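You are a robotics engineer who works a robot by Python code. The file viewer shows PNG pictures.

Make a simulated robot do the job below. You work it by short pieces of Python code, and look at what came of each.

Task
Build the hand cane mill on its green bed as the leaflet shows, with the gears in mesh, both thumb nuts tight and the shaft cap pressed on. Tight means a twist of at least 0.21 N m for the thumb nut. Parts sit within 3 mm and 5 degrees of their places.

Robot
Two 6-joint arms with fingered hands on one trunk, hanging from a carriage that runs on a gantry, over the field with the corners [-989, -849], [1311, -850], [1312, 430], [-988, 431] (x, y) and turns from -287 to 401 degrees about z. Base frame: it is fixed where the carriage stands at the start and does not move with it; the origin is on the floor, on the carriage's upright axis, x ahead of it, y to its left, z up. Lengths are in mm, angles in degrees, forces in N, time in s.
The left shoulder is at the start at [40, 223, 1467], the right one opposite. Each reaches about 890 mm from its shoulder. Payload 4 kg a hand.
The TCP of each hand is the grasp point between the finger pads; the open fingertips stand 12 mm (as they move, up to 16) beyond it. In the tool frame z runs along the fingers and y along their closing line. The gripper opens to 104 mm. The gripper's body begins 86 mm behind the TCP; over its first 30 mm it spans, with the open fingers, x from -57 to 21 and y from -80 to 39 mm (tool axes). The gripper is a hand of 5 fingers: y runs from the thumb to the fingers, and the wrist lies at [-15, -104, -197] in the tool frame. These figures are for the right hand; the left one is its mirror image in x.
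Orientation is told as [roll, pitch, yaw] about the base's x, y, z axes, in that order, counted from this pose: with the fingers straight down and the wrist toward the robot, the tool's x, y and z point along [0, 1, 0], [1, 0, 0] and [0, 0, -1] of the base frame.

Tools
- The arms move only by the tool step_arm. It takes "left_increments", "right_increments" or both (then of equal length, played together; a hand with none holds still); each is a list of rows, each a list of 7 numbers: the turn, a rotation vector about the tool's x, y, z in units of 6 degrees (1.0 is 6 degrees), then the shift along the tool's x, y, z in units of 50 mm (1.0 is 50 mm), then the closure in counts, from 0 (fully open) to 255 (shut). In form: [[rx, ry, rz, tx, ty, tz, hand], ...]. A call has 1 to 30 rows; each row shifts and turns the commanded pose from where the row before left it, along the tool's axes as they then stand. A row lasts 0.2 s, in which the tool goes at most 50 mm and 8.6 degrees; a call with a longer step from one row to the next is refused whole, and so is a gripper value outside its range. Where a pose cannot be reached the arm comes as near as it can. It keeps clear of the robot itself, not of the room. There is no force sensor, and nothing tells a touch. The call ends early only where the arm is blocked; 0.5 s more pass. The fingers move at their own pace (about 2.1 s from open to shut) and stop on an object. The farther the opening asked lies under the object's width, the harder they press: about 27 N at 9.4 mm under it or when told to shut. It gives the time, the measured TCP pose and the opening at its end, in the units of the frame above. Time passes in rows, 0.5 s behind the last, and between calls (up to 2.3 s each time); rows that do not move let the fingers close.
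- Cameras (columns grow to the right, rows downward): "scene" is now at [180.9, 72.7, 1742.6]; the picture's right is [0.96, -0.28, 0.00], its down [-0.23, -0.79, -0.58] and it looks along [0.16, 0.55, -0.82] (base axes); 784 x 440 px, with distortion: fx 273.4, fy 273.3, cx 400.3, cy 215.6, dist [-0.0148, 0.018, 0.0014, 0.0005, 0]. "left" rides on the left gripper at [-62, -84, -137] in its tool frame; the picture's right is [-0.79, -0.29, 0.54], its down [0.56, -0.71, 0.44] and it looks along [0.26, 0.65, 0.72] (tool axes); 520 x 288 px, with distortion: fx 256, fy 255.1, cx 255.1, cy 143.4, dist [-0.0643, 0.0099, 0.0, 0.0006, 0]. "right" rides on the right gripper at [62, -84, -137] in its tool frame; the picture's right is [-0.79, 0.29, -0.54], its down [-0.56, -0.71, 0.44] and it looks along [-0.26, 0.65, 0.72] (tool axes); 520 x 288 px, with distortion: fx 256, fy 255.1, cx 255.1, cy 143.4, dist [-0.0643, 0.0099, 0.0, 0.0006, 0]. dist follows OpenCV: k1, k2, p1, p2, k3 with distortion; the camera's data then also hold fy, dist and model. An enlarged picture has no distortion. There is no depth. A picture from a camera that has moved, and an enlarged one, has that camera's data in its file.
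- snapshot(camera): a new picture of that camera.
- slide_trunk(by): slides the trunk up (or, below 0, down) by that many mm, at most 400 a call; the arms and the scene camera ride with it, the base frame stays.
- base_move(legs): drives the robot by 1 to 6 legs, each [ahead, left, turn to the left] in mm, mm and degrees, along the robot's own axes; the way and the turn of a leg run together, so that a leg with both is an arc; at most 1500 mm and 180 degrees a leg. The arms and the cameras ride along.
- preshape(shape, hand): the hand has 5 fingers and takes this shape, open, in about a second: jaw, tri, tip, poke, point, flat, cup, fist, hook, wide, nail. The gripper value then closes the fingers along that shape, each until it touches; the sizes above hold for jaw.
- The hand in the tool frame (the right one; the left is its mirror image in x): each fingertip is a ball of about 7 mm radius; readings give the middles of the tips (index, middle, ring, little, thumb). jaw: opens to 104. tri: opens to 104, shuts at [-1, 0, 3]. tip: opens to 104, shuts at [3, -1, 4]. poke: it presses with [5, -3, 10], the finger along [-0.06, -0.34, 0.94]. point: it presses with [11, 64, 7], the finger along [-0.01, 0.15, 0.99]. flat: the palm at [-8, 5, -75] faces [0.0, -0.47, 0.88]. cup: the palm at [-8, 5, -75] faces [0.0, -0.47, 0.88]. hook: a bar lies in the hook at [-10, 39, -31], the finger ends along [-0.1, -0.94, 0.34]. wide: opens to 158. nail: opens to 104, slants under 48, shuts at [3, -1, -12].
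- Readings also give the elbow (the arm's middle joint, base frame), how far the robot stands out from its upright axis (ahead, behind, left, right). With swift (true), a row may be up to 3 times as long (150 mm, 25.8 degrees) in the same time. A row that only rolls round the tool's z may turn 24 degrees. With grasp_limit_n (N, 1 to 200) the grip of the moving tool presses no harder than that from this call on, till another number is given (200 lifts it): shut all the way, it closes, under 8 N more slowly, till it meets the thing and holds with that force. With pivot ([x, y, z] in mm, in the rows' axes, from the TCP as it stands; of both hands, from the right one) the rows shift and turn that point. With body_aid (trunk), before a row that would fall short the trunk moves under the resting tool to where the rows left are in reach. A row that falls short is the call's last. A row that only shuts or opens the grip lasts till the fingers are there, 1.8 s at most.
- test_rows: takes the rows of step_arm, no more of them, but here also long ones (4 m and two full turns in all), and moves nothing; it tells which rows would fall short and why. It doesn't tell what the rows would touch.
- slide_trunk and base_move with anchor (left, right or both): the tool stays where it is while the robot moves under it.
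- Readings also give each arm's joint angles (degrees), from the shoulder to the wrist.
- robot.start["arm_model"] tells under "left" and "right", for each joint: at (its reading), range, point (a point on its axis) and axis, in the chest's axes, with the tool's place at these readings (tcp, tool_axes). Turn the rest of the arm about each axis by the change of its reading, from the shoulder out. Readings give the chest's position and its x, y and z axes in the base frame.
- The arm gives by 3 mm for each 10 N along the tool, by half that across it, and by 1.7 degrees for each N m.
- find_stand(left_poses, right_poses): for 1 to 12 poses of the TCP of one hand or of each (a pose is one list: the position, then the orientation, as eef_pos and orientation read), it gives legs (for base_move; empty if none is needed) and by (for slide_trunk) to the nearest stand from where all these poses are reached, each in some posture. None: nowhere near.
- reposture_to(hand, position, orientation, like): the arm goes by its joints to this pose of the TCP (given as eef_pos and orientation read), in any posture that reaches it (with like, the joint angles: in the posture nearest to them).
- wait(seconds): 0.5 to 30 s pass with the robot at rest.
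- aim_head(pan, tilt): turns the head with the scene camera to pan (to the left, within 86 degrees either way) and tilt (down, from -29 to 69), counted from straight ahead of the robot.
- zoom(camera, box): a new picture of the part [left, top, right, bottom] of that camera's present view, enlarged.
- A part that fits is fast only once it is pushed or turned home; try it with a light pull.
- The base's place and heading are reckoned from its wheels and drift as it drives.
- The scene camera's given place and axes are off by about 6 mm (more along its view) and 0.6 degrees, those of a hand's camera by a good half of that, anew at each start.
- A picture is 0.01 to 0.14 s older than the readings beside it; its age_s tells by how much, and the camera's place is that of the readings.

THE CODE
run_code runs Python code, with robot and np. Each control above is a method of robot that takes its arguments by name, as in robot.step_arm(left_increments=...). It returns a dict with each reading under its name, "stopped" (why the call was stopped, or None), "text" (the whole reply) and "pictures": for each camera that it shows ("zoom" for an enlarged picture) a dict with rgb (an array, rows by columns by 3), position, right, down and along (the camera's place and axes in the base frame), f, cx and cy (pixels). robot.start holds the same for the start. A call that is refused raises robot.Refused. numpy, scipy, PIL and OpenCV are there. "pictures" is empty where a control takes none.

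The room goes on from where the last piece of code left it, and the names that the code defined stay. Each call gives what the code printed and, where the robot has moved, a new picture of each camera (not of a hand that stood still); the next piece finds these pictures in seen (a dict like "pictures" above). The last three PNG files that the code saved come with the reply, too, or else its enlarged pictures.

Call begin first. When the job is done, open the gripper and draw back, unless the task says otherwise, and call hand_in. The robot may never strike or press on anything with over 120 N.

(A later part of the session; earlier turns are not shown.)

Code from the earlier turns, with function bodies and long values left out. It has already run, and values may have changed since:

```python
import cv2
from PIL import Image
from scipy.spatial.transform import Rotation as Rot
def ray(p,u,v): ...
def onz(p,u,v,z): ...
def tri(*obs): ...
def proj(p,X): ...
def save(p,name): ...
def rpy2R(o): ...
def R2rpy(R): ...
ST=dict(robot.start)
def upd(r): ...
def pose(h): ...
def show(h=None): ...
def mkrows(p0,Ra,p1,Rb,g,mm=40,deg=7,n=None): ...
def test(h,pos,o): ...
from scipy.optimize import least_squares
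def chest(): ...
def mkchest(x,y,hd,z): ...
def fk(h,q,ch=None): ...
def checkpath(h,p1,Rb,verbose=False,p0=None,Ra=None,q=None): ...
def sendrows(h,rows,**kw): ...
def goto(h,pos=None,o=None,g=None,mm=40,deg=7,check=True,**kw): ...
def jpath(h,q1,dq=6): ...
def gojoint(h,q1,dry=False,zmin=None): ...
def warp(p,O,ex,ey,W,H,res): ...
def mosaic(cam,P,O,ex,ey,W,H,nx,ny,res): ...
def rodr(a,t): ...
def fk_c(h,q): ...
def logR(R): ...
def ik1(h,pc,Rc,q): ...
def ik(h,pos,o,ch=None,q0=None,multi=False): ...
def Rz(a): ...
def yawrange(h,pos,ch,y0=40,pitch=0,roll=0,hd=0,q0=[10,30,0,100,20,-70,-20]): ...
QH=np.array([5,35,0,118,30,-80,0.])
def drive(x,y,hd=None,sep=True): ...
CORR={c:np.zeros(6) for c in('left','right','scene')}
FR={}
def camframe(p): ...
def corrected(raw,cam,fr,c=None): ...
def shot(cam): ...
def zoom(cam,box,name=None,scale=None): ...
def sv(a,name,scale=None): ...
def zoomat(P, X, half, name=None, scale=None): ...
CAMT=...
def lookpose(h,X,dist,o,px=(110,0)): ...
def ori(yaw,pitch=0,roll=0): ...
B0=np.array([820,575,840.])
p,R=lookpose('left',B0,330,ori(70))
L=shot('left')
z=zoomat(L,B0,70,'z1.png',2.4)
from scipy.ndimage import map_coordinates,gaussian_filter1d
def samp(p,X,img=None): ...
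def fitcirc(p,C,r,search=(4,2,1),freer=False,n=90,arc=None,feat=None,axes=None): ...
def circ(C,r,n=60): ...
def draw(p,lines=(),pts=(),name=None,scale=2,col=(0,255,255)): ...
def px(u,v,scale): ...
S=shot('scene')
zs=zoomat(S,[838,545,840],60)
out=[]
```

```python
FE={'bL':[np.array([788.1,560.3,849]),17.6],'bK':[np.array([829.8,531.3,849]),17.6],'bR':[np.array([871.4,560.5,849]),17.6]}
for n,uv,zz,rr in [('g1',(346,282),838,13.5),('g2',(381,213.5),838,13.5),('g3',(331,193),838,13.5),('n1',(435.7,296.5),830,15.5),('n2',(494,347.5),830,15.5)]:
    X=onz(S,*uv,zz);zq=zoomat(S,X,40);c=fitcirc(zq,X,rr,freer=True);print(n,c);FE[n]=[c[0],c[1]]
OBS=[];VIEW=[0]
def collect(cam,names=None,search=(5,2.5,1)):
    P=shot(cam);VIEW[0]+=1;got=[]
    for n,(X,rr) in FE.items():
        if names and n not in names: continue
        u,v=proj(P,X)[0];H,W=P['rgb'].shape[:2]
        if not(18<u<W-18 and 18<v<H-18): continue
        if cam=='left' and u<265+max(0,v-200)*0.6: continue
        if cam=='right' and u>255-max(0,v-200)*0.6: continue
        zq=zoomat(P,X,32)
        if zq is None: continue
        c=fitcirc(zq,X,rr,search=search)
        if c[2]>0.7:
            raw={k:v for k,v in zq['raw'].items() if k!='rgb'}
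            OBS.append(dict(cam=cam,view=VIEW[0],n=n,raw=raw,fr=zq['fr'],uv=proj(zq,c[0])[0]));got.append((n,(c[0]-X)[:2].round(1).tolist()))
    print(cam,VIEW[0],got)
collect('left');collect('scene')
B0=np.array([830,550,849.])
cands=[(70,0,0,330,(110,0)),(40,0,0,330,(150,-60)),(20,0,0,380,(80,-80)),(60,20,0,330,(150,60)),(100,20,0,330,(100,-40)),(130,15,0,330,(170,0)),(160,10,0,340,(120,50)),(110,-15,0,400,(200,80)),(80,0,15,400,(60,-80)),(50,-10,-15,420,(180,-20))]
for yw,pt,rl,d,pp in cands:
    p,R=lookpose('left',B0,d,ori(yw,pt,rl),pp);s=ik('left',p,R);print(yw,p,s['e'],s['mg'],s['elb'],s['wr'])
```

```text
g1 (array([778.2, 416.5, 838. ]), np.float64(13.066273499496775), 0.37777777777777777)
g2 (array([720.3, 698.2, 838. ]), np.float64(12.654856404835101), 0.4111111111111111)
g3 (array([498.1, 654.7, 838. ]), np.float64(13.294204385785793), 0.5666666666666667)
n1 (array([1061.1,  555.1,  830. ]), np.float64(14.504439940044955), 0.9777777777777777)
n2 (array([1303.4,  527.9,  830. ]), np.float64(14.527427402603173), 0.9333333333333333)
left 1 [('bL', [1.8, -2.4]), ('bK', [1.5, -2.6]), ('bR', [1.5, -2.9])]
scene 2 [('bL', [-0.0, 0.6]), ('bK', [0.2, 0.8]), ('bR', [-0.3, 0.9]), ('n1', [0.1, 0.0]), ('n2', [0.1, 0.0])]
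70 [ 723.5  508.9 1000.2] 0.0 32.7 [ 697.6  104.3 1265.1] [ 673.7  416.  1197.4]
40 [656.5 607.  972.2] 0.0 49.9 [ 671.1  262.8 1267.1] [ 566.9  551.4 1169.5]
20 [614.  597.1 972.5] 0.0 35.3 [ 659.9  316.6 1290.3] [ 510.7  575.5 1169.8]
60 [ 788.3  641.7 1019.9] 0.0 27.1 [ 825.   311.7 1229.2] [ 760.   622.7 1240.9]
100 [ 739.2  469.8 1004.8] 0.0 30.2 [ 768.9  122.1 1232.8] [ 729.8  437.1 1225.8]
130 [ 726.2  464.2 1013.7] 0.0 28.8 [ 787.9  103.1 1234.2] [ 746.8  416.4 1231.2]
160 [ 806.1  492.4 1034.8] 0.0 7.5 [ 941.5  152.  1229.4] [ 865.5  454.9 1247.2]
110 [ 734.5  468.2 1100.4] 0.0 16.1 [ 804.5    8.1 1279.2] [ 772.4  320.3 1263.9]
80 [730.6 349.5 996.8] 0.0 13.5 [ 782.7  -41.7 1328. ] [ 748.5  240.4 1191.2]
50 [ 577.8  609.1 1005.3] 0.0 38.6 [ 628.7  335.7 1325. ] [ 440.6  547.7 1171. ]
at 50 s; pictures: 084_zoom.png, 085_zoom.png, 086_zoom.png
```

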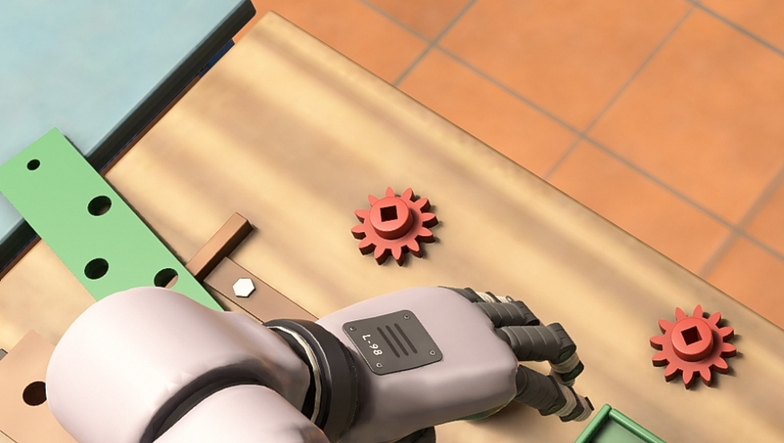

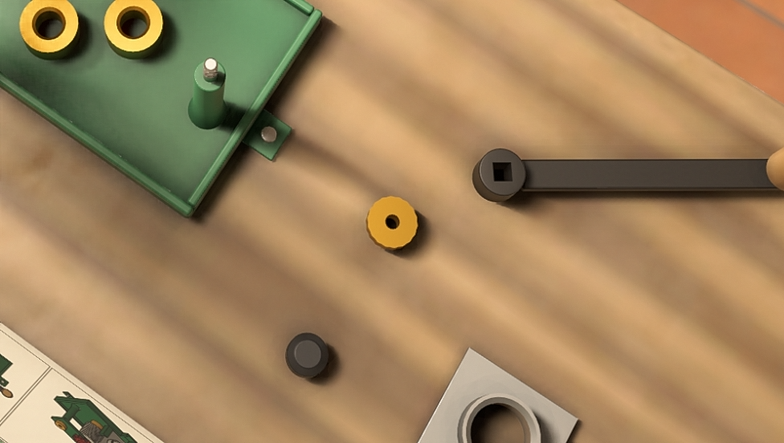

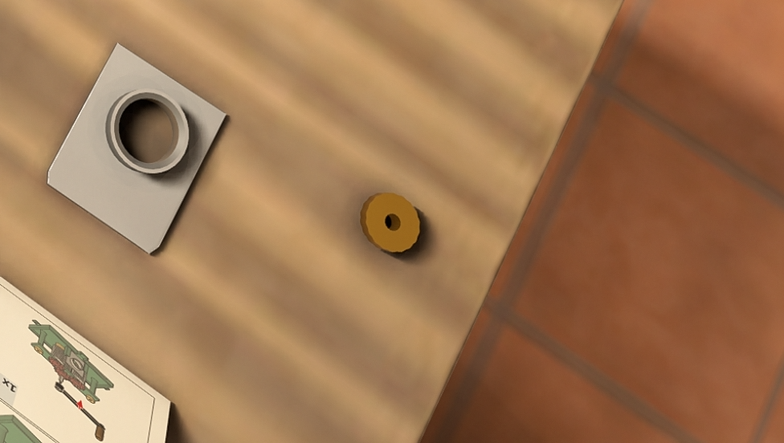

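```python
for k in ('g1','g2','g3'): FE.pop(k)
def blank(): sv(np.zeros((8,8,3),np.uint8),'blank.png')
n0=len(OBS)
for i in range(5):
    r=upd(robot.wait(seconds=0.5));P=shot('left');print(ST['left_eef_pos'],ST['left_orientation'],P['position'],P['raw']['age_s'],ST['chest position'])
    collect('left',['bK']);collect('scene',['bK'])
blank()
```

```text
[713.3, 533.6, 990.1] [0.2, 0.3, 70.2] [ 743.7  432.7 1128.6] 0.035 [1072.5, 167.3, 1557.6]
left 3 [('bK', [1.4, -2.6])]
scene 4 [('bK', [0.1, 0.7])]
[713.3, 533.6, 990.0] [0.2, 0.3, 70.2] [ 743.7  432.7 1128.6] 0.044 [1072.5, 167.3, 1557.6]
left 5 [('bK', [1.4, -2.6])]
scene 6 [('bK', [0.1, 0.7])]
[713.3, 533.6, 990.0] [0.2, 0.3, 70.2] [ 743.8  432.7 1128.6] 0.021 [1072.5, 167.3, 1557.6]
left 7 [('bK', [1.5, -2.5])]
scene 8 [('bK', [0.1, 0.7])]
[713.3, 533.6, 990.0] [0.2, 0.3, 70.2] [ 743.8  432.7 1128.5] 0.031 [1072.5, 167.3, 1557.6]
left 9 [('bK', [1.4, -2.5])]
scene 10 [('bK', [0.1, 0.7])]
[713.3, 533.6, 990.0] [0.2, 0.3, 70.2] [ 743.8  432.7 1128.5] 0.04 [1072.5, 167.3, 1557.6]
left 11 [('bK', [1.4, -2.5])]
scene 12 [('bK', [0.1, 0.7])]
at 53 s; pictures: scene, blank.png
```

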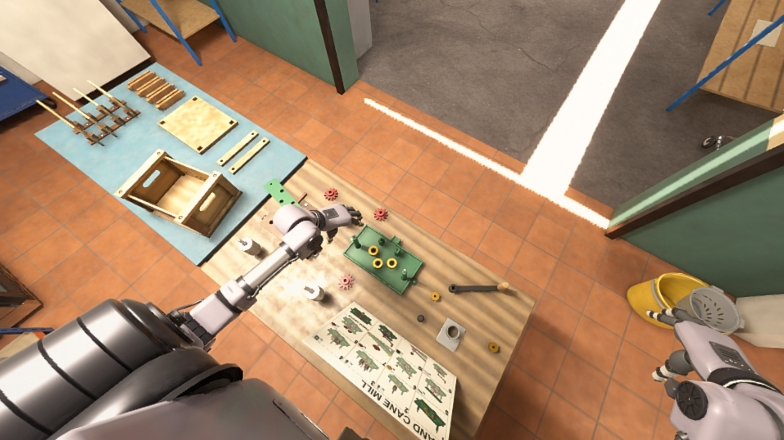

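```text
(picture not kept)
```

```python
def settle(t=1.0): return upd(robot.wait(seconds=t))
for i in range(3):
    upd(robot.step_arm(left_increments=[[0,0,0,0,0,0,0]]));settle();print(ST['left_eef_pos'],ST['left_orientation'])
OBS[:]=[o for o in OBS if o['view']<=2]
cands=[(40,0,0,400,(150,-60)),(20,0,0,440,(80,-80)),(50,-10,-15,450,(180,-20)),(60,20,0,330,(150,60)),(100,20,0,340,(100,-40)),(130,15,0,340,(170,0)),(155,10,0,340,(120,50)),(110,-15,0,400,(200,80)),(85,0,15,420,(90,-20)),(80,5,0,300,(150,70))]
for yw,pt,rl,d,pp in cands:
    p,R=lookpose('left',B0,d,ori(yw,pt,rl),pp)
    assert p[2]>1000,p
    goto('left',p,R);settle(1.5);print(pose('left')[0]-p,np.degrees(logR(pose('left')[1]@R.T)))
    collect('left')
blank()
```

```text
[713.3, 533.6, 990.0] [0.2, 0.3, 70.2]
[713.3, 533.6, 990.0] [0.2, 0.3, 70.2]
[713.3, 533.6, 990.0] [0.2, 0.3, 70.2]
[1.2 1.3 0.9] [ 0.2 -0.4 -0.1]
left 13 [('bL', [-6.2, -1.0])]
[ 0.8 -1.7 -0.4] [ 0.2 -0.  -0.1]
left 14 []
[-0.3 -0.   0.3] [0.1 0.1 0.2]
left 15 []
goto err left [-0.3 -1.3 -3.9] 0.2
[-0.3 -0.9 -3.3] [-0.3 -0.1 -0.2]
left 16 [('bK', [4.4, 3.8]), ('bR', [4.5, 3.6])]
goto err left [1.4 0.9 1.1] 0.4
[1.  0.7 0.9] [-0.   0.3  0.3]
left 17 [('bL', [5.2, 1.5]), ('bK', [4.9, 1.3]), ('bR', [5.1, 1.1])]
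[-1.4  0.5  0.4] [ 0.3 -0.2 -0.3]
left 18 [('bL', [3.3, 4.7]), ('bK', [3.1, 4.3]), ('bR', [3.3, 4.2])]
goto err left [-9.6 -5.5 -2.7] 3.8
[-9.5 -5.3 -2.7] [-0.7 -0.4 -3.8]
left 19 [('bR', [3.7, 4.5])]
goto err left [-2.2 -0.4 -0.2] 0.3
[-2.7 -0.5 -0.5] [-0.1 -0.1 -0. ]
left 20 [('bL', [4.8, -3.4]), ('bK', [4.5, -3.7])]
goto err left [-4.8  5.1  4.6] 2.3
[-4.6  5.2  4.6] [ 1.4 -0.9  1.7]
left 21 []
goto err left [-0.2  3.   1.9] 0.2
[-0.2  2.8  1.8] [-0.1  0.1  0.1]
left 22 [('bL', [3.1, 1.1]), ('bK', [2.7, 1.0]), ('bR', [2.6, 0.6])]
at 87 s; pictures: scene, left, blank.png
```

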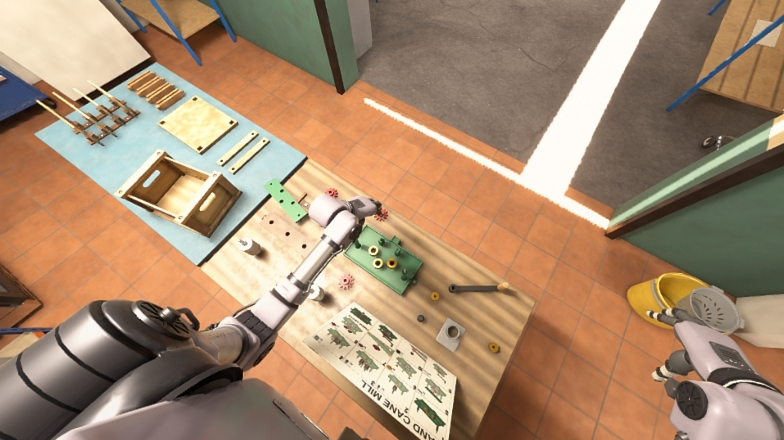

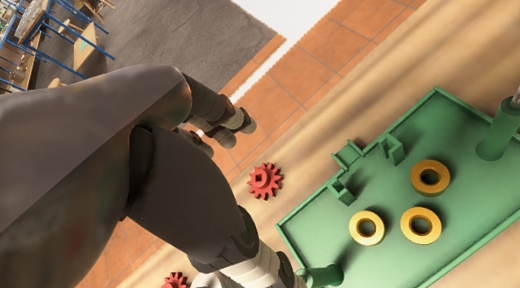

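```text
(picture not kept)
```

```python
def bundle(verbose=True):
    names=[n for n in FE if sum(o['n']==n for o in OBS)>0];cams=['left','right','scene']
    X0=np.array([FE[n][0] for n in names])
    def unpack(x): return {c:x[6*i:6*i+6]*np.r_[[1e-3]*3,[1]*3] for i,c in enumerate(cams)},X0+x[18:].reshape(-1,3)
    def resid(x,ret=False):
        cs,X=unpack(x);out=[]
        for o in OBS:
            p=corrected(o['raw'],o['cam'],o['fr'],cs[o['cam']]);Xi=X[names.index(o['n'])]
            d=np.linalg.norm(Xi-p['position']);out.append((proj(p,Xi)[0]-o['uv'])*d/p['f'])
        out=np.array(out)
        if ret: return out
        zs=[X[names.index(n)][2] for n in('bL','bK','bR')]
        pri=np.r_[x[0:3]/4,x[3:6]/2.5,x[6:9]/4,x[9:12]/2.5,x[12:15]/7,x[15:18]/5,x[18:]/30,(zs[0]-zs[1])/.1,(zs[2]-zs[1])/.1]
        return np.r_[out.ravel()/0.4,pri]
    r=least_squares(resid,np.zeros(18+X0.size),loss='soft_l1',f_scale=2)
    cs,X=unpack(r.x);CORR.update(cs)
    for n,x in zip(names,X): FE[n][0]=x
    res=resid(r.x,True)
    sd=np.sqrt(np.diag(np.linalg.inv(r.jac.T@r.jac)))
    if verbose:
        for i,c in enumerate(cams): print(c,np.degrees(cs[c][:3]).round(2).tolist(),cs[c][3:],'sd',sd[6*i:6*i+6])
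        print({n:x.round(1).tolist() for n,x in zip(names,X)},sd[18:21])
        vs=sorted({o['view'] for o in OBS})
        print([(v,[o['cam'][0] for o in OBS if o['view']==v][0],res[[o['view']==v for o in OBS]].mean(0).round(1).tolist()) for v in vs])
bundle()
cands=[(60,0,0,380,(130,-30)),(40,0,0,400,(150,-60)),(20,0,0,440,(80,-80)),(50,-10,-15,450,(180,-20)),(40,15,0,340,(150,60)),(90,0,10,400,(90,-20)),(120,-10,0,400,(200,40))]
for yw,pt,rl,d,pp in cands:
    p,R=lookpose('left',B0,d,ori(yw,pt,rl),pp)
    assert p[2]>990,p
    r=goto('left',p,R,mm=30,deg=5);settle(1.5);print(pose('left')[0]-p,np.degrees(logR(pose('left')[1]@R.T)))
    if np.linalg.norm(pose('left')[0]-p)>4: print(r['text'][-600:])
    collect('left')
bundle();blank()
```

```text
left [-0.08, -0.17, -0.54] [0.9 4.6 6. ] sd [2.6 2.6 1.8 0.8 1.  0.8]
right [0.0, 0.0, -0.0] [-0.  0.  0.] sd [4.  4.  4.  2.5 2.5 2.5]
scene [-0.06, 0.15, 0.1] [ 2.2  0.4 -6.6] sd [4.  4.1 5.1 4.2 4.1 5. ]
{'bL': [788.2, 564.6, 832.9], 'bK': [831.2, 534.7, 832.9], 'bR': [873.8, 564.8, 833.0], 'n1': [1067.3, 555.0, 830.1], 'n2': [1310.6, 526.7, 831.8]} [0.3 0.3 0.6]
[(1, 'l', [-0.1, 0.6]), (2, 's', [0.0, -0.0]), (13, 'l', [1.6, -1.0]), (16, 'l', [-0.2, 0.4]), (17, 'l', [-0.8, -0.4]), (18, 'l', [-0.0, 1.4]), (19, 'l', [1.3, -0.4]), (20, 'l', [0.1, -0.3]), (22, 'l', [0.2, -0.7])]
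[-0.  -0.6 -2.8] [-0.2 -0.3 -0.1]
left 23 []
goto err left [-1.6 -1.8  0.9] 0.4
[-1.3 -1.5  1.1] [ 0.2  0.2 -0.2]
left 24 []
[ 0.4 -0.8  1.3] [-0.4 -0.1  0.1]
left 25 []
goto err left [ 1.3 -0.6 -3.4] 0.2
[ 1.3  1.5 -1.8] [0.3 0.2 0.1]
left 26 []
[-1.3 -0.2  0.4] [-0.2 -0.3  0.1]
left 27 [('n1', [-7.2, 3.5])]
goto err left [ 2.1 -0.4 -0.7] 0.7
[ 2.3 -1.7  0.3] [ 0.5  0.3 -0.4]
left 28 []
goto err left [-2.5  2.  -1.6] 0.4
[-2.1  1.9 -1.8] [-0.3 -0.3  0.1]
left 29 []
left [-0.09, -0.15, -0.52] [0.8 4.5 6.1] sd [2.6 2.5 1.8 0.8 1.  0.8]
right [0.0, -0.0, 0.0] [ 0. -0.  0.] sd [4.  4.  4.  2.5 2.5 2.5]
scene [-0.05, 0.12, -0.12] [ 2.2  0.1 -7.7] sd [4.  4.1 3.1 4.2 4.1 5. ]
{'bL': [788.2, 564.6, 832.9], 'bK': [831.3, 534.7, 832.9], 'bR': [873.9, 564.8, 832.9], 'n1': [1068.0, 558.1, 818.9], 'n2': [1311.3, 528.5, 832.3]} [0.3 0.3 0.6]
[(1, 'l', [-0.1, 0.6]), (2, 's', [0.0, 0.0]), (13, 'l', [1.5, -1.0]), (16, 'l', [-0.2, 0.4]), (17, 'l', [-0.8, -0.4]), (18, 'l', [-0.0, 1.4]), (19, 'l', [1.4, -0.4]), (20, 'l', [0.1, -0.3]), (22, 'l', [0.2, -0.7]), (27, 'l', [0.1, 0.0])]
at 110 s; pictures: scene, left, blank.png
```

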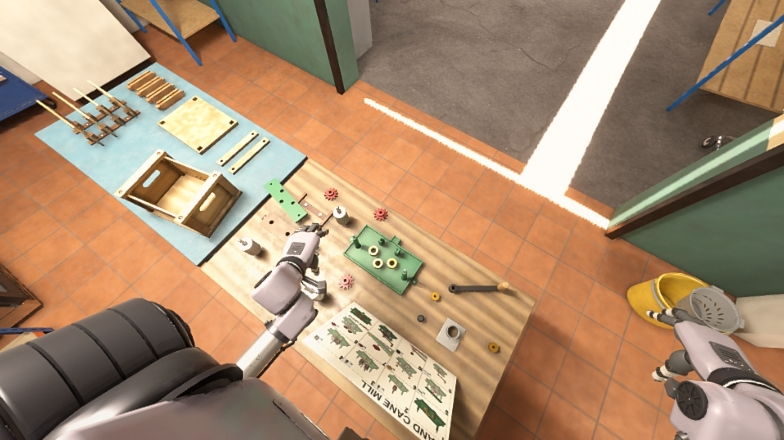

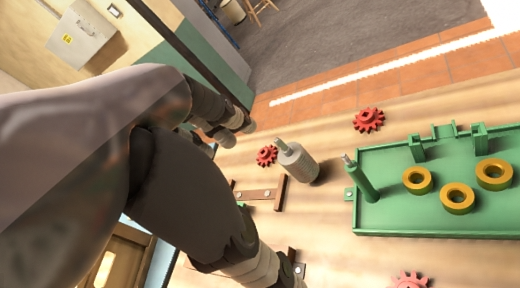

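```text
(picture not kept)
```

```python
OBS[:]=[o for o in OBS if not(o['n']=='n1' and o['cam']=='left')]
for n in('bL','bK','bR'): FE[n][1]=18.0
def collect(cam,names=None,search=(5,2.5,1),quiet=False):
    P=shot(cam);VIEW[0]+=1;got=[]
    for n,(X,rr) in FE.items():
        if names and n not in names: continue
        u,v=proj(P,X)[0];H,W=P['rgb'].shape[:2]
        if not(16<u<W-16 and 16<v<H-16): continue
        if cam=='left' and u<265+max(0,v-200)*0.6: continue
        if cam=='right' and u>255-max(0,v-200)*0.6: continue
        zq=zoomat(P,X,32)
        if zq is None: continue
        c=fitcirc(zq,X,rr,search=search,freer=True)
        if c[2]>0.7 and abs(c[1]-rr)<1:
            raw={k:v for k,v in zq['raw'].items() if k!='rgb'}
            OBS.append(dict(cam=cam,view=VIEW[0],n=n,raw=raw,fr=zq['fr'],uv=proj(zq,c[0])[0],q=ST.get(cam+'_joint angles'),rad=c[1]/np.linalg.norm(c[0]-zq['position'])));got.append((n,(c[0]-X)[:2].round(1).tolist(),round(c[1],2)))
        else: got.append((n,'x',round(c[1],1),round(c[2],2)))
    if not quiet: print(cam,VIEW[0],got)
FE['n1'][0][2]=820;FE['n2'][0][2]=820
S=shot('scene')
FE['n1'][0]=onz(S,435.7,296.5,820);FE['n2'][0]=onz(S,494,347.5,820);FE['n1'][1]=FE['n2'][1]=14.8
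collect('left');collect('scene')
B0=np.array([831,550,833.])
cands=[(90,0,10,420,(90,-20)),(60,0,0,400,(130,-30)),(40,0,0,420,(150,-60)),(20,0,0,460,(80,-80)),(50,-10,-15,470,(180,-20)),(40,15,0,360,(150,60)),(70,25,0,340,(100,-50))]
for yw,pt,rl,d,pp in cands:
    p,R=lookpose('left',B0,d,ori(yw,pt,rl),pp)
    assert p[2]>990,p
    r=goto('left',p,R,mm=30,deg=5);settle(1.5)
    collect('left')
bundle();blank()
```

```text
left 30 [('bL', [-0.1, 2.3], np.float64(18.13)), ('bK', [-0.3, 2.1], np.float64(18.12)), ('bR', [-0.0, 2.3], np.float64(18.14))]
scene 31 [('bL', [0.2, -0.3], np.float64(18.03)), ('bK', [-0.1, 0.1], np.float64(18.02)), ('bR', [-0.2, 0.2], np.float64(18.03)), ('n1', [-3.1, -0.3], np.float64(14.74)), ('n2', [-2.0, 0.7], np.float64(14.79))]
left 32 [('bL', [-1.6, 1.4], np.float64(18.06)), ('bK', [-1.8, 1.6], np.float64(18.09)), ('bR', [-1.8, 1.9], np.float64(18.14))]
goto err left [ 2.8  0.1 -0.2] 0.4
left 33 [('bL', [0.1, 0.0], np.float64(18.03)), ('bK', [-0.0, 0.3], np.float64(18.06)), ('bR', [0.2, 0.2], np.float64(18.08))]
left 34 [('bL', [0.3, 1.5], np.float64(18.11)), ('bK', [0.5, 1.7], np.float64(18.13)), ('bR', [0.8, 1.8], np.float64(18.15))]
left 35 [('bL', 'x', np.float64(18.1), 0.69), ('bK', [1.2, 2.3], np.float64(18.12)), ('bR', [1.4, 2.4], np.float64(18.16))]
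left 36 [('bL', 'x', np.float64(18.2), 0.61), ('bK', [4.9, 0.6], np.float64(18.24)), ('bR', [5.6, 0.8], np.float64(18.26)), ('n1', 'x', np.float64(16.2), 0.3)]
goto err left [ 2.3 -1.9  1.4] 0.2
left 37 [('bL', [-0.4, 0.3], np.float64(18.06)), ('bK', [-0.5, 0.5], np.float64(18.07)), ('bR', [-0.5, 0.6], np.float64(18.08)), ('n1', [-4.3, 0.5], np.float64(14.79))]
goto err left [-2.6  3.1 -2. ] 0.2
left 38 [('bL', [-0.5, 0.8], np.float64(18.12)), ('bK', [-0.5, 1.0], np.float64(18.11)), ('bR', [-0.3, 1.3], np.float64(18.15))]
left [-0.06, -0.16, -0.08] [0.7 2.7 5.4] sd [1.6 1.5 1.2 0.5 0.7 0.6]
right [0.0, -0.0, -0.0] [-0. -0.  0.] sd [4.  4.  4.  2.5 2.5 2.5]
scene [-0.02, 0.18, 0.19] [ 2.1  0.1 -7.8] sd [4.  4.  2.2 4.2 4.1 4.1]
{'bL': [788.3, 565.0, 835.1], 'bK': [831.1, 535.1, 835.1], 'bR': [873.7, 564.9, 835.2], 'n1': [1067.4, 557.3, 819.5], 'n2': [1314.1, 528.5, 819.3]} [0.2 0.2 0.5]
[(1, 'l', [-1.1, 0.2]), (2, 's', [-0.1, -0.0]), (13, 'l', [0.1, -1.7]), (16, 'l', [-0.1, 0.9]), (17, 'l', [-1.7, -0.2]), (18, 'l', [-0.1, 0.8]), (19, 'l', [1.7, -0.6]), (20, 'l', [-0.0, -2.1]), (22, 'l', [0.1, -0.7]), (30, 'l', [0.4, 0.7]), (31, 's', [0.1, 0.0]), (32, 'l', [0.7, -0.2]), (33, 'l', [-1.3, -0.4]), (34, 'l', [0.3, -0.6]), (35, 'l', [0.4, -0.2]), (36, 'l', [-1.4, 2.2]), (37, 'l', [0.6, 0.0]), (38, 'l', [0.2, 0.6])]
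at 132 s; pictures: scene, left, blank.png
```

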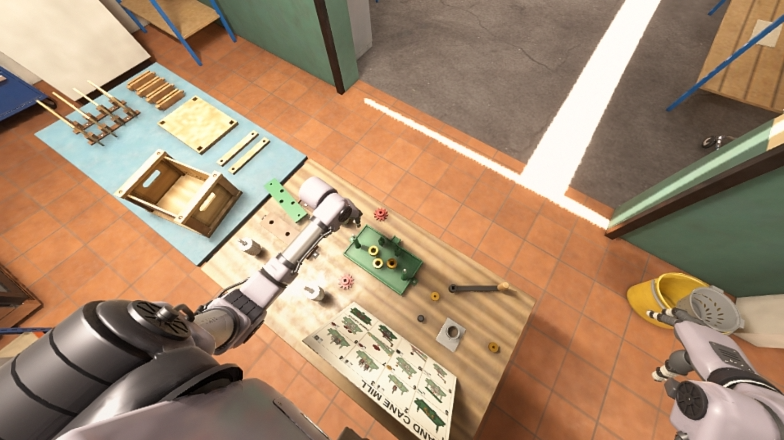

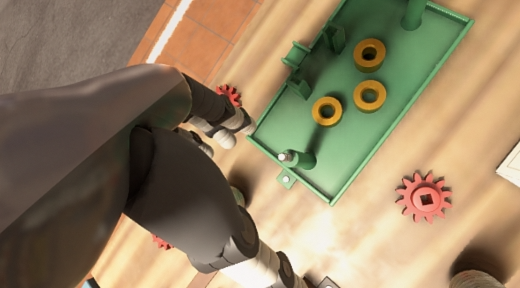

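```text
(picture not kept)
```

```python
LB1=shot('left');zl1=zoomat(LB1,[790,550,870],95);zl2=zoomat(LB1,[870,570,870],80)
cands=[(150,0,0,520,(150,20)),(170,-10,0,500,(120,-20)),(185,-15,0,480,(100,40)),(135,-5,0,500,(200,60)),(160,-25,0,480,(170,100)),(200,-10,0,500,(80,-60))]
for yw,pt,rl,d,pp in cands:
    p,R=lookpose('right',B0,d,ori(yw,pt,rl),pp);s=ik('right',p,R,q0=[10,30,0,100,60,-70,-40]);print(yw,p,s['e'],s['mg'],s['q'],s['elb'],s['wr'])
blank()
```

```text
150 [ 989.3  612.4 1174.8] 349.0 0.0 [  12.4  -23.     0.   110.6  -31.8 -100.7  -69.3] [1161.2  304.6 1254.7] [1253.9  568.5 1396.2]
170 [1070.4  641.3 1085. ] 0.0 2.2 [ 14.1 -20.8   0.   90.8  25.4 -93.2 -72.6] [1173.7  315.1 1253. ] [1208.1  632.3 1261.1]
185 [1005.6  610.3 1100.1] 44.8 0.0 [  15.7  -23.     0.    87.    26.6 -100.8  -81.9] [1161.2  322.  1260.9] [1184.   640.5 1256.5]
135 [ 968.9  623.5 1175.5] 695.3 0.0 [   6.1  -23.     0.   111.8 -116.6  -58.1  -59.4] [1161.2  282.4 1248.5] [1198.1  532.2 1429.9]
160 [ 979.   580.6 1145.7] 162.0 0.0 [ -1.8 -23.    0.  112.3  19.4 -92.6 -74.4] [1161.1  227.5 1240.1] [1243.1  533.7 1271.7]
200 [1062.6  758.7 1013.6] 61.2 10.9 [  54.8  -12.1    0.    15.3   37.9  -78.5 -106.9] [1219.5  455.6 1330.1] [1208.9  756.7 1222.6]
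at 132 s; pictures: blank.png
```

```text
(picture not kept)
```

```python
import itertools
good=[]
for yw,pt,rl,d,pp in itertools.product((150,165,180,195),(-45,-30,-15),(-20,0,20),(480,560),((60,-20),(120,30),(160,-50))):
    p,R=lookpose('right',B0,d,ori(yw,pt,rl),pp)
    if p[2]<940 or p[1]<470: continue
    s=ik('right',p,R,q0=[10,10,0,90,70,-80,-60])
    if s['e']<1 and s['mg']>10: good.append((yw,pt,rl,d,pp,p,s))
for g in good: print(g[:6],g[6]['mg'],g[6]['q'],g[6]['elb'],g[6]['wr'])
```

```text
9 -68.7 -77.3] [1284.5  425.1 1290. ] [1308.3  685.2 1102.3]
(150, -15, 20, 560, (60, -20), array([1183.3,  515.3, 1025.7])) 26.7 [ -7.    3.7   0.  104.5  57.7 -84.9 -53.7] [1318.   195.  1213.1] [1351.9  512.2 1172.7]
(150, -15, 20, 560, (120, 30), array([1119.9,  624.5, 1114.5])) 15.2 [ 11.5  -7.8   0.   99.1  46.3 -94.3 -44.4] [1248.8  304.5 1229.5] [1288.5  621.4 1261.6]
(150, -15, 20, 560, (160, -50), array([1207.5,  699.8,  996.1])) 27.6 [ 31.1   4.6   0.   48.5  60.5 -78.1 -70.7] [1323.4  410.  1279.5] [1376.1  696.7 1143.1]
(165, -45, -20, 560, (160, -50), array([1249.9,  541.8,  956.4])) 41.5 [  -7.1   18.5    0.    71.   115.2  -65.4 -128.9] [1404.6  196.9 1230. ] [1437.6  436.3 1017.2]
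(165, -45, 0, 480, (120, 30), array([1130. ,  554. ,  976.7])) 28.0 [   0.7    5.     0.    73.5   90.9  -74.9 -104.2] [1325.3  241.4 1215.2] [1340.   513.3 1042.3]
(165, -45, 0, 560, (120, 30), array([1202.4,  538. , 1006.9])) 38.4 [  -4.    15.4    0.    82.   100.3  -76.  -100.1] [1387.1  214.1 1224.6] [1412.3  497.3 1072.5]
(165, -30, -20, 480, (160, -50), array([1138.6,  572.3, 1018.1])) 19.8 [-12.3  -3.2   0.  102.9  63.1 -61.2 -96. ] [1276.4  163.4 1215.5] [1304.2  472.7 1130.8]
(165, -30, -20, 560, (160, -50), array([1205.7,  553.6, 1057.4])) 31.1 [-17.1  10.7   0.  112.9  72.4 -59.  -88.4] [1359.2  136.8 1225.5] [1371.3  454.1 1170.2]
(165, -30, 0, 480, (120, 30), array([1084.6,  566.2, 1046.3])) 13.8 [ -3.6  -9.2   0.  100.1  56.1 -80.4 -78.8] [1240.6  215.9 1216.7] [1271.2  531.8 1164.9]
(165, -30, 0, 480, (160, -50), array([1138.5,  674.4,  972.1])) 23.8 [ 21.2   0.8   0.   55.6  70.5 -71.8 -96.9] [1300.4  359.7 1247.8] [1325.   639.9 1090.7]
(165, -30, 0, 560, (60, -20), array([1208. ,  495.7,  964.9])) 35.0 [-11.2  12.    0.   91.7  80.7 -72.3 -93.1] [1367.   171.2 1221.6] [1394.6  461.3 1083.5]
(165, -30, 0, 560, (120, 30), array([1147. ,  552.8, 1094.6])) 25.2 [ -6.6   2.2   0.  112.4  65.7 -82.2 -69.2] [1308.7  197.3 1212.6] [1333.5  518.4 1213.2]
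(165, -30, 0, 560, (160, -50), array([1209.8,  679. , 1008.1])) 31.7 [ 19.6   8.7   0.   63.9  76.  -77.4 -91.4] [1348.   349.6 1247.4] [1396.3  644.6 1126.7]
(165, -30, 20, 480, (120, 30), array([1088.1,  668.2, 1006.3])) 19.9 [ 39.6  -3.1   0.   27.6  68.8 -81.4 -92.8] [1277.5  449.5 1312.2] [1283.6  700.3 1110.1]
(165, -30, 20, 560, (120, 30), array([1154.2,  679.7, 1049.8])) 24.1 [ 33.2   3.2   0.   48.4  71.9 -90.9 -80.9] [1314.8  420.4 1286.6] [1349.7  711.8 1153.6]
(165, -15, 0, 480, (160, -50), array([1095. ,  686. , 1035.9])) 11.4 [ 19.  -11.6   0.   75.9  38.7 -79.4 -74.8] [1226.2  345.3 1248.8] [1245.6  661.2 1199.4]
(165, -15, 0, 560, (60, -20), array([1162.6,  507.9, 1058.3])) 17.2 [-11.8  -5.8   0.  117.2  44.5 -90.  -70.6] [1261.   166.6 1216.3] [1313.3  483.1 1221.8]
(165, -15, 0, 560, (160, -50), array([1155.1,  693.7, 1088.2])) 18.5 [ 19.5  -4.5   0.   85.9  45.2 -87.9 -68.5] [1268.9  350.3 1244.4] [1305.7  668.9 1251.7]
(165, -15, 20, 480, (60, -20), array([1114.3,  605.5,  980.6])) 16.9 [ 19.1  -6.1   0.   64.2  49.5 -87.7 -72.7] [1258.9  347.4 1244.1] [1277.9  646.1 1127.6]
(165, -15, 20, 560, (60, -20), array([1180.3,  607.7, 1025.7])) 19.2 [ 16.8   1.6   0.   76.3  57.  -95.8 -66.4] [1305.2  335.7 1237.2] [1343.9  648.4 1172.7]
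(165, -15, 20, 560, (120, 30), array([1090.8,  696.7, 1114.5])) 14.1 [ 33.   -8.9   0.   66.7  48.3 -96.4 -58.7] [1242.7  417.7 1289. ] [1254.5  737.3 1261.6]
(180, -45, -20, 480, (120, 30), array([1125.5,  522. ,  983.3])) 28.0 [  -7.1    5.     0.    82.1   93.1  -73.8 -118. ] [1325.4  194.4 1213.7] [1334.   468.7 1044.2]
(180, -45, -20, 560, (120, 30), array([1197.1,  499.8, 1011.2])) 39.6 [ -12.5   16.6    0.    89.8  104.   -73.3 -115.5] [1393.6  165.2 1229. ] [1405.7  446.5 1072. ]
(180, -45, 0, 560, (120, 30), array([1192.8,  634.5, 1006.9])) 20.4 [  32.8    9.4    0.    30.8   87.6  -94.6 -116.8] [1352.1  416.5 1288.8] [1406.2  649.5 1072.5]
(180, -30, -20, 480, (120, 30), array([1076.5,  522. , 1054.4])) 10.6 [-14.1 -12.4   0.  110.1  56.  -80.2 -98.7] [1221.4  154.9 1224.3] [1262.2  468.7 1167.2]
(180, -30, -20, 480, (160, -50), array([1122.3,  651.2, 1018.1])) 21.6 [   8.8   -1.4    0.    80.6   67.4  -73.8 -102.8] [1287.1  289.7 1222.3] [1308.1  597.8 1130.8]
(180, -30, -20, 560, (60, -20), array([1207.8,  488.7,  962.4])) 35.7 [ -14.8   12.7    0.    93.1   84.9  -69.6 -113.8] [1371.   150.8 1225.3] [1393.5  435.3 1075.1]
(180, -30, -20, 560, (120, 30), array([1138.5,  499.8, 1099.9])) 21.2 [-18.7   0.7   0.  122.8  66.3 -79.3 -88.9] [1299.9  125.5 1222. ] [1324.2  446.5 1212.6]
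(180, -30, -20, 560, (160, -50), array([1192. ,  650.5, 1057.4])) 31.7 [  7.4   8.7   0.   88.8  75.9 -76.7 -96.6] [1347.5  280.8 1224.2] [1377.7  597.2 1170.2]
(180, -30, 0, 480, (120, 30), array([1071.8,  631.3, 1046.3])) 15.4 [ 16.6  -7.6   0.   75.7  59.6 -89.3 -87.1] [1250.1  333.5 1239.4] [1260.9  646.3 1164.9]
(180, -30, 0, 560, (60, -20), array([1209.2,  595.1,  964.9])) 26.2 [  16.6    8.6    0.    59.6   75.1  -88.8 -104.1] [1347.   333.2 1240.2] [1398.3  610.2 1083.4]
(180, -30, 0, 560, (120, 30), array([1135.5,  634.5, 1094.6])) 20.2 [ 15.7   0.7   0.   86.5  68.1 -94.8 -78.9] [1299.6  329.1 1234.5] [1324.6  649.5 1213.2]
(180, -15, -20, 560, (60, -20), array([1161.5,  488.7, 1055.5])) 16.7 [-19.9  -6.3   0.  122.2  46.5 -84.2 -94.6] [1257.4  119.3 1225.7] [1311.7  435.3 1212.5]
(180, -15, 0, 480, (60, -20), array([1098.2,  597.6, 1010.3])) 11.2 [ 10.5 -11.8   0.   83.1  40.3 -91.3 -86.2] [1225.1  298.5 1232. ] [1250.2  612.6 1173.8]
(180, -15, 0, 560, (60, -20), array([1162.2,  595.1, 1058.3])) 16.0 [  9.1  -3.3   0.   95.2  49.6 -99.  -78.9] [1276.1  291.3 1223.2] [1314.1  610.2 1221.8]
(180, -15, 0, 560, (160, -50), array([1106.8,  772.6, 1088.2])) 15.9 [ 48.8  -7.1   0.   36.3  47.5 -82.7 -90.1] [1253.   484.1 1355.7] [1258.8  787.7 1251.7]
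(195, -45, -20, 480, (120, 30), array([1122.7,  599.2,  983.3])) 25.7 [  19.2    3.6    0.    49.2   87.5  -89.3 -125.6] [1317.5  348.8 1243.4] [1337.9  601.6 1044.1]
(195, -45, -20, 560, (120, 30), array([1197.6,  596.3, 1011.2])) 21.2 [  16.    12.     0.    58.    94.6  -93.8 -120. ] [1367.1  328.8 1242.4] [1412.9  598.8 1072. ]
(195, -30, -20, 480, (120, 30), array([1075.4,  586.5, 1054.4])) 15.3 [   4.9   -7.7    0.    91.6   61.7  -90.7 -101.8] [1249.2  266.3 1220.5] [1268.6  583.1 1167.2]
(195, -30, -20, 480, (160, -50), array([1086.2,  723.1, 1018.1])) 19.7 [  44.5   -3.3    0.    22.5   70.3  -77.7 -128.5] [1276.2  469.6 1334. ] [1279.4  719.6 1130.8]
(195, -30, -20, 560, (60, -20), array([1210.8,  588.3,  962.4])) 27.3 [  12.1    9.9    0.    64.1   79.5  -87.7 -121.8] [1355.   307.8 1232.6] [1404.   584.8 1075.1]
(195, -30, -20, 560, (120, 30), array([1141. ,  581.1, 1099.9])) 22.0 [  3.1   3.1   0.  102.3  72.8 -93.  -93.1] [1314.2  256.1 1216.2] [1334.2  577.7 1212.6]
(195, -30, -20, 560, (160, -50), array([1153.7,  740.5, 1057.4])) 25.8 [  39.8    2.8    0.    39.9   72.   -86.7 -118.2] [1312.7  450.1 1312.8] [1346.9  737.  1170.2]
(195, -30, 0, 560, (120, 30), array([1103.2,  710.4, 1094.6])) 18.2 [  48.3   -3.8    0.    31.9   62.6  -96.8 -103.7] [1273.2  483.4 1351.6] [1282.   773.9 1213.2]
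(195, -15, -20, 480, (60, -20), array([1099.3,  583. , 1012. ])) 11.3 [   3.1  -11.7    0.    91.9   43.4  -89.6 -107.3] [1226.   255.9 1222.8] [1258.2  570.4 1168.9]
(195, -15, -20, 560, (60, -20), array([1166.1,  576.3, 1055.5])) 20.0 [  1.2  -1.2   0.  103.3  54.1 -95.  -99.5] [1288.1  244.4 1214.3] [1325.   563.7 1212.5]
(195, -15, -20, 560, (160, -50), array([1085.7,  722.3, 1143.2])) 11.1 [ 27.7 -11.9   0.   81.6  44.1 -96.1 -94.2] [1224.7  390.6 1273.7] [1244.6  709.6 1300.2]
(195, -15, 0, 480, (60, -20), array([1076.8,  665.1, 1010.3])) 11.4 [  34.5  -11.6    0.    46.4   41.8  -90.3 -101. ] [1226.8  423.1 1297. ] [1219.7  718.9 1173.8]
(195, -15, 0, 560, (60, -20), array([1139.2,  679.3, 1058.3])) 13.9 [  33.2   -5.7    0.    59.2   46.9 -101.1  -95.6] [1261.5  419.7 1287.6] [1282.1  733.2 1221.7]
at 132 s; pictures: none, as the robot has not moved
```

```python
sel=[(150,-15,20,560,(120,30)),(165,-30,0,560,(120,30)),(165,-30,0,480,(120,30)),(180,-30,-20,480,(160,-50)),(195,-30,-20,480,(120,30)),(195,-15,0,560,(60,-20)),(165,-30,20,480,(120,30)),(165,-30,0,560,(160,-50)),(165,-45,0,480,(120,30))]
for i,(yw,pt,rl,d,pp) in enumerate(sel):
    p,R=lookpose('right',B0,d,ori(yw,pt,rl),pp)
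    if i==0:
        s=ik('right',p,R,q0=[10,10,0,90,70,-80,-60]);gojoint('right',s['q'],zmin=1080)
    r=goto('right',p,R,mm=30,deg=5);settle(1.5)
    collect('right',search=(7,3,1))
bundle()
RB=shot('right');zr1=zoomat(RB,[830,550,860],100,'z1.png',2)
```

```text
right 39 [('bL', 'x', np.float64(14.0), 0.34), ('bK', 'x', np.float64(14.0), 0.39), ('bR', 'x', np.float64(17.9), 0.67)]
right 40 [('bL', 'x', np.float64(14.0), 0.3), ('bK', 'x', np.float64(13.9), 0.34), ('bR', 'x', np.float64(17.8), 0.56)]
goto err right [-2.2  1.  -0.3] 0.4
right 41 [('bL', 'x', np.float64(13.8), 0.3), ('bK', 'x', np.float64(13.8), 0.34), ('bR', 'x', np.float64(17.7), 0.59)]
goto err right [-1.3  0.1  1.5] 0.2
right 42 [('bL', 'x', np.float64(15.0), 0.3), ('bK', 'x', np.float64(17.0), 0.4), ('bR', 'x', np.float64(17.8), 0.57)]
right 43 [('bL', [9.1, -0.6], np.float64(17.7)), ('bK', 'x', np.float64(14.0), 0.33), ('bR', 'x', np.float64(18.1), 0.46)]
goto err right [2.6 1.8 0. ] 0.4
right 44 [('bL', 'x', np.float64(13.9), 0.38), ('bK', 'x', np.float64(16.9), 0.22), ('bR', 'x', np.float64(14.0), 0.32), ('n1', [6.4, -1.0], np.float64(14.6))]
right 45 [('bL', 'x', np.float64(13.9), 0.28), ('bK', 'x', np.float64(17.8), 0.5), ('bR', [5.2, -1.9], np.float64(17.78))]
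right 46 [('bL', 'x', np.float64(21.4), 0.21), ('bK', 'x', np.float64(15.3), 0.29), ('bR', 'x', np.float64(16.0), 0.26), ('n1', [7.6, -0.9], np.float64(14.42))]
right 47 [('bL', 'x', np.float64(16.1), 0.28), ('bK', 'x', np.float64(13.8), 0.34), ('bR', 'x', np.float64(17.7), 0.54)]
left [-0.07, -0.14, -0.06] [0.6 2.6 5.5] sd [1.5 1.5 1.2 0.5 0.7 0.6]
right [0.19, 0.13, 0.03] [ 3.3 -1.1 -1.6] sd [2.9 3.2 3.7 1.8 1.4 1.3]
scene [-0.05, 0.26, 0.33] [  1.4  -0.9 -13. ] sd [4.  4.  2.  4.2 4.  2.1]
{'bL': [788.3, 565.1, 834.8], 'bK': [831.1, 535.1, 834.9], 'bR': [873.8, 564.9, 835.0], 'n1': [1068.9, 556.9, 817.2], 'n2': [1316.5, 526.9, 819.8]} [0.2 0.2 0.4]
[(1, 'l', [-1.0, 0.3]), (2, 's', [-0.1, -0.0]), (13, 'l', [-0.0, -1.6]), (16, 'l', [-0.1, 0.8]), (17, 'l', [-1.7, -0.2]), (18, 'l', [-0.1, 0.8]), (19, 'l', [1.8, -0.6]), (20, 'l', [-0.0, -2.1]), (22, 'l', [0.1, -0.8]), (30, 'l', [0.4, 0.7]), (31, 's', [0.1, 0.0]), (32, 'l', [0.8, -0.2]), (33, 'l', [-1.3, -0.4]), (34, 'l', [0.3, -0.5]), (35, 'l', [0.3, -0.2]), (36, 'l', [-1.5, 2.3]), (37, 'l', [0.6, -0.0]), (38, 'l', [0.2, 0.6]), (43, 'r', [-0.0, -0.5]), (44, 'r', [0.7, 1.2]), (45, 'r', [-0.2, 0.1]), (46, 'r', [-0.2, -0.4])]
at 161 s; pictures: scene, right, z1.png
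```

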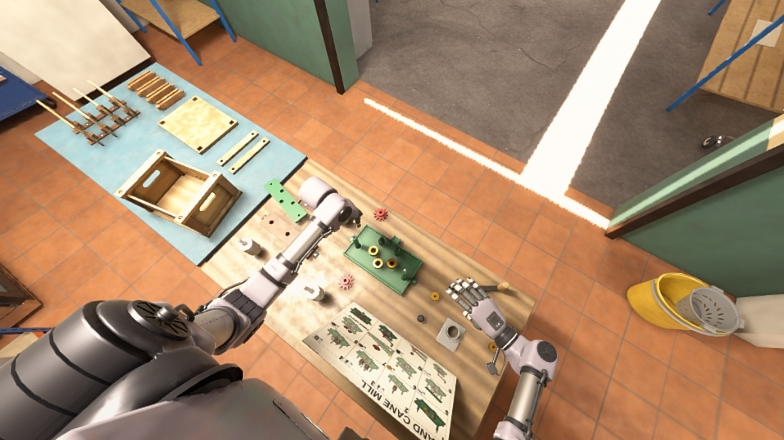

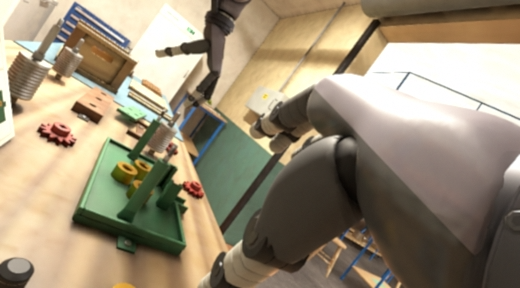

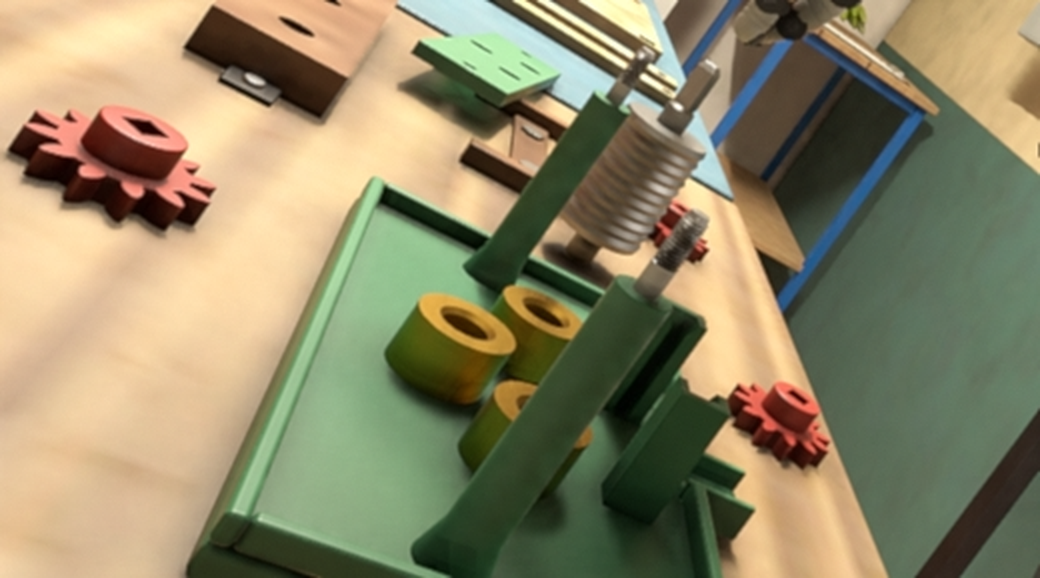

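```python
collect('right',search=(4,2,1))
for i,(yw,pt,rl,d,pp) in enumerate(sel[:-1][::-1]):
    p,R=lookpose('right',B0,d,ori(yw,pt,rl),pp)
    r=goto('right',p,R,mm=30,deg=5);settle(1.5)
    collect('right',search=(4,2,1))
bundle();blank()
```

```text
right 48 [('bL', [-2.5, 1.9], np.float64(18.1)), ('bK', [-2.7, 2.0], np.float64(18.21)), ('bR', 'x', np.float64(18.2), 0.54)]
right 49 [('bL', [-0.9, 1.9], np.float64(18.12)), ('bK', 'x', np.float64(17.8), 0.42), ('bR', 'x', np.float64(18.2), 0.68), ('n1', [-1.8, 0.1], np.float64(14.84))]
goto err right [ 1.8 -1.9 -1.8] 0.5
right 50 [('bL', [0.3, 0.2], np.float64(18.12)), ('bK', 'x', np.float64(18.2), 0.48), ('bR', [0.5, 0.2], np.float64(18.12))]
right 51 [('bL', [-0.8, 0.8], np.float64(18.2)), ('bK', 'x', np.float64(18.2), 0.69), ('bR', [-0.7, 0.6], np.float64(18.17)), ('n1', [-1.4, -1.0], np.float64(14.92))]
right 52 [('bL', [-1.7, -1.5], np.float64(18.13)), ('bK', [-1.8, -1.4], np.float64(18.1)), ('bR', 'x', np.float64(18.4), 0.5)]
right 53 [('bL', 'x', np.float64(18.8), 0.49), ('bK', 'x', np.float64(18.3), 0.57), ('bR', 'x', np.float64(18.2), 0.56)]
goto err right [ 1.6 -0.3 -2.3] 0.2
right 54 [('bL', [1.6, -0.8], np.float64(18.0)), ('bK', [1.1, -0.7], np.float64(18.02)), ('bR', 'x', np.float64(18.0), 0.53)]
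goto err right [-1.  -0.4  3.3] 0.2
right 55 [('bL', [0.3, 0.5], np.float64(18.05)), ('bK', [0.1, 0.5], np.float64(18.06)), ('bR', 'x', np.float64(18.0), 0.57)]
right 56 [('bL', [-0.1, -0.2], np.float64(18.2)), ('bK', [-0.3, -0.4], np.float64(18.09)), ('bR', 'x', np.float64(18.1), 0.67)]
left [-0.06, -0.14, -0.07] [0.7 2.7 5.5] sd [1.5 1.4 1.2 0.5 0.7 0.5]
right [0.32, -0.04, -0.19] [ 4.5 -0.9 -2.1] sd [1.7 1.8 1.9 1.1 1.  0.7]
scene [-0.05, 0.24, 0.31] [  1.6  -0.6 -11.9] sd [4.  3.9 1.9 4.2 4.  1.9]
{'bL': [788.4, 564.9, 834.8], 'bK': [831.2, 534.9, 834.8], 'bR': [873.8, 564.9, 834.9], 'n1': [1068.6, 556.9, 817.5], 'n2': [1316.0, 527.1, 819.8]} [0.2 0.2 0.3]
[(1, 'l', [-1.0, 0.3]), (2, 's', [-0.1, -0.0]), (13, 'l', [0.0, -1.7]), (16, 'l', [-0.1, 0.8]), (17, 'l', [-1.8, -0.2]), (18, 'l', [-0.2, 0.9]), (19, 'l', [1.6, -0.5]), (20, 'l', [0.0, -1.9]), (22, 'l', [0.2, -0.7]), (30, 'l', [0.4, 0.9]), (31, 's', [0.1, 0.0]), (32, 'l', [0.8, -0.2]), (33, 'l', [-1.3, -0.4]), (34, 'l', [0.3, -0.6]), (35, 'l', [0.3, -0.3]), (36, 'l', [-1.5, 2.3]), (37, 'l', [0.6, -0.1]), (38, 'l', [0.2, 0.6]), (43, 'r', [0.1, -0.5]), (44, 'r', [1.1, 0.4]), (45, 'r', [-0.3, -0.0]), (46, 'r', [0.3, -1.8]), (48, 'r', [-2.0, 0.1]), (49, 'r', [-0.8, -0.2]), (50, 'r', [-0.0, -0.3]), (51, 'r', [-0.3, 0.5]), (52, 'r', [0.4, 1.9]), (54, 'r', [1.3, -0.6]), (55, 'r', [-0.1, -0.4]), (56, 'r', [0.8, 0.2])]
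at 184 s; pictures: scene, right, blank.png
```

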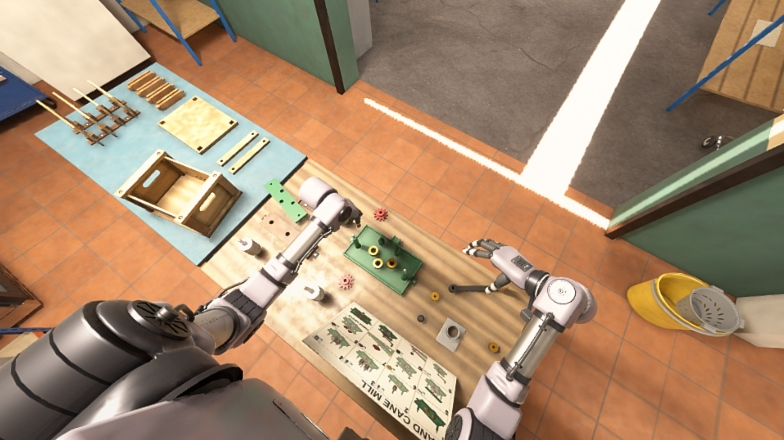

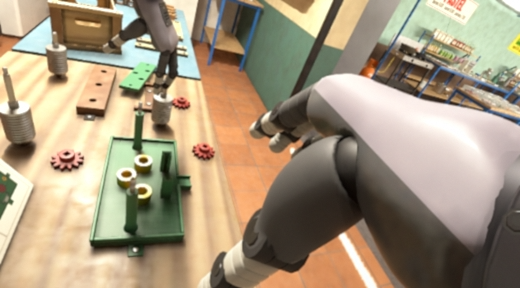

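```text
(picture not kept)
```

```python
p,R=lookpose('right',[790,440,860],560,ori(170,-30,0),(130,-10));print(p,ik('right',p,R)['mg'],ik('right',p,R)['wr'])
def tile(ims,name,cols=2):
    h=max(i.shape[0] for i in ims);w=max(i.shape[1] for i in ims);rows=(len(ims)+cols-1)//cols
    T=np.zeros((h*rows,w*cols,3),np.uint8)
    for k,i in enumerate(ims): T[(k//cols)*h:(k//cols)*h+i.shape[0],(k%cols)*w:(k%cols)*w+i.shape[1]]=i
    sv(T,name)
goto('right',[1130,560,1060],ori(172,-28,0));settle(1.5)
RB=shot('right');S=shot('scene')
zr1=zoomat(RB,[745,320,880],105,'z1.png',2)
zr2=zoomat(RB,[850,560,870],95,'z2.png',2)
zs1=zoomat(S,[735,320,880],70,'z3.png',1.3)
```

```text
[1141.   523.6 1072.9] 24.7 [1329.8  505.6 1191.5]
at 187 s; pictures: scene, right, z1.png, z2.png, z3.png
```

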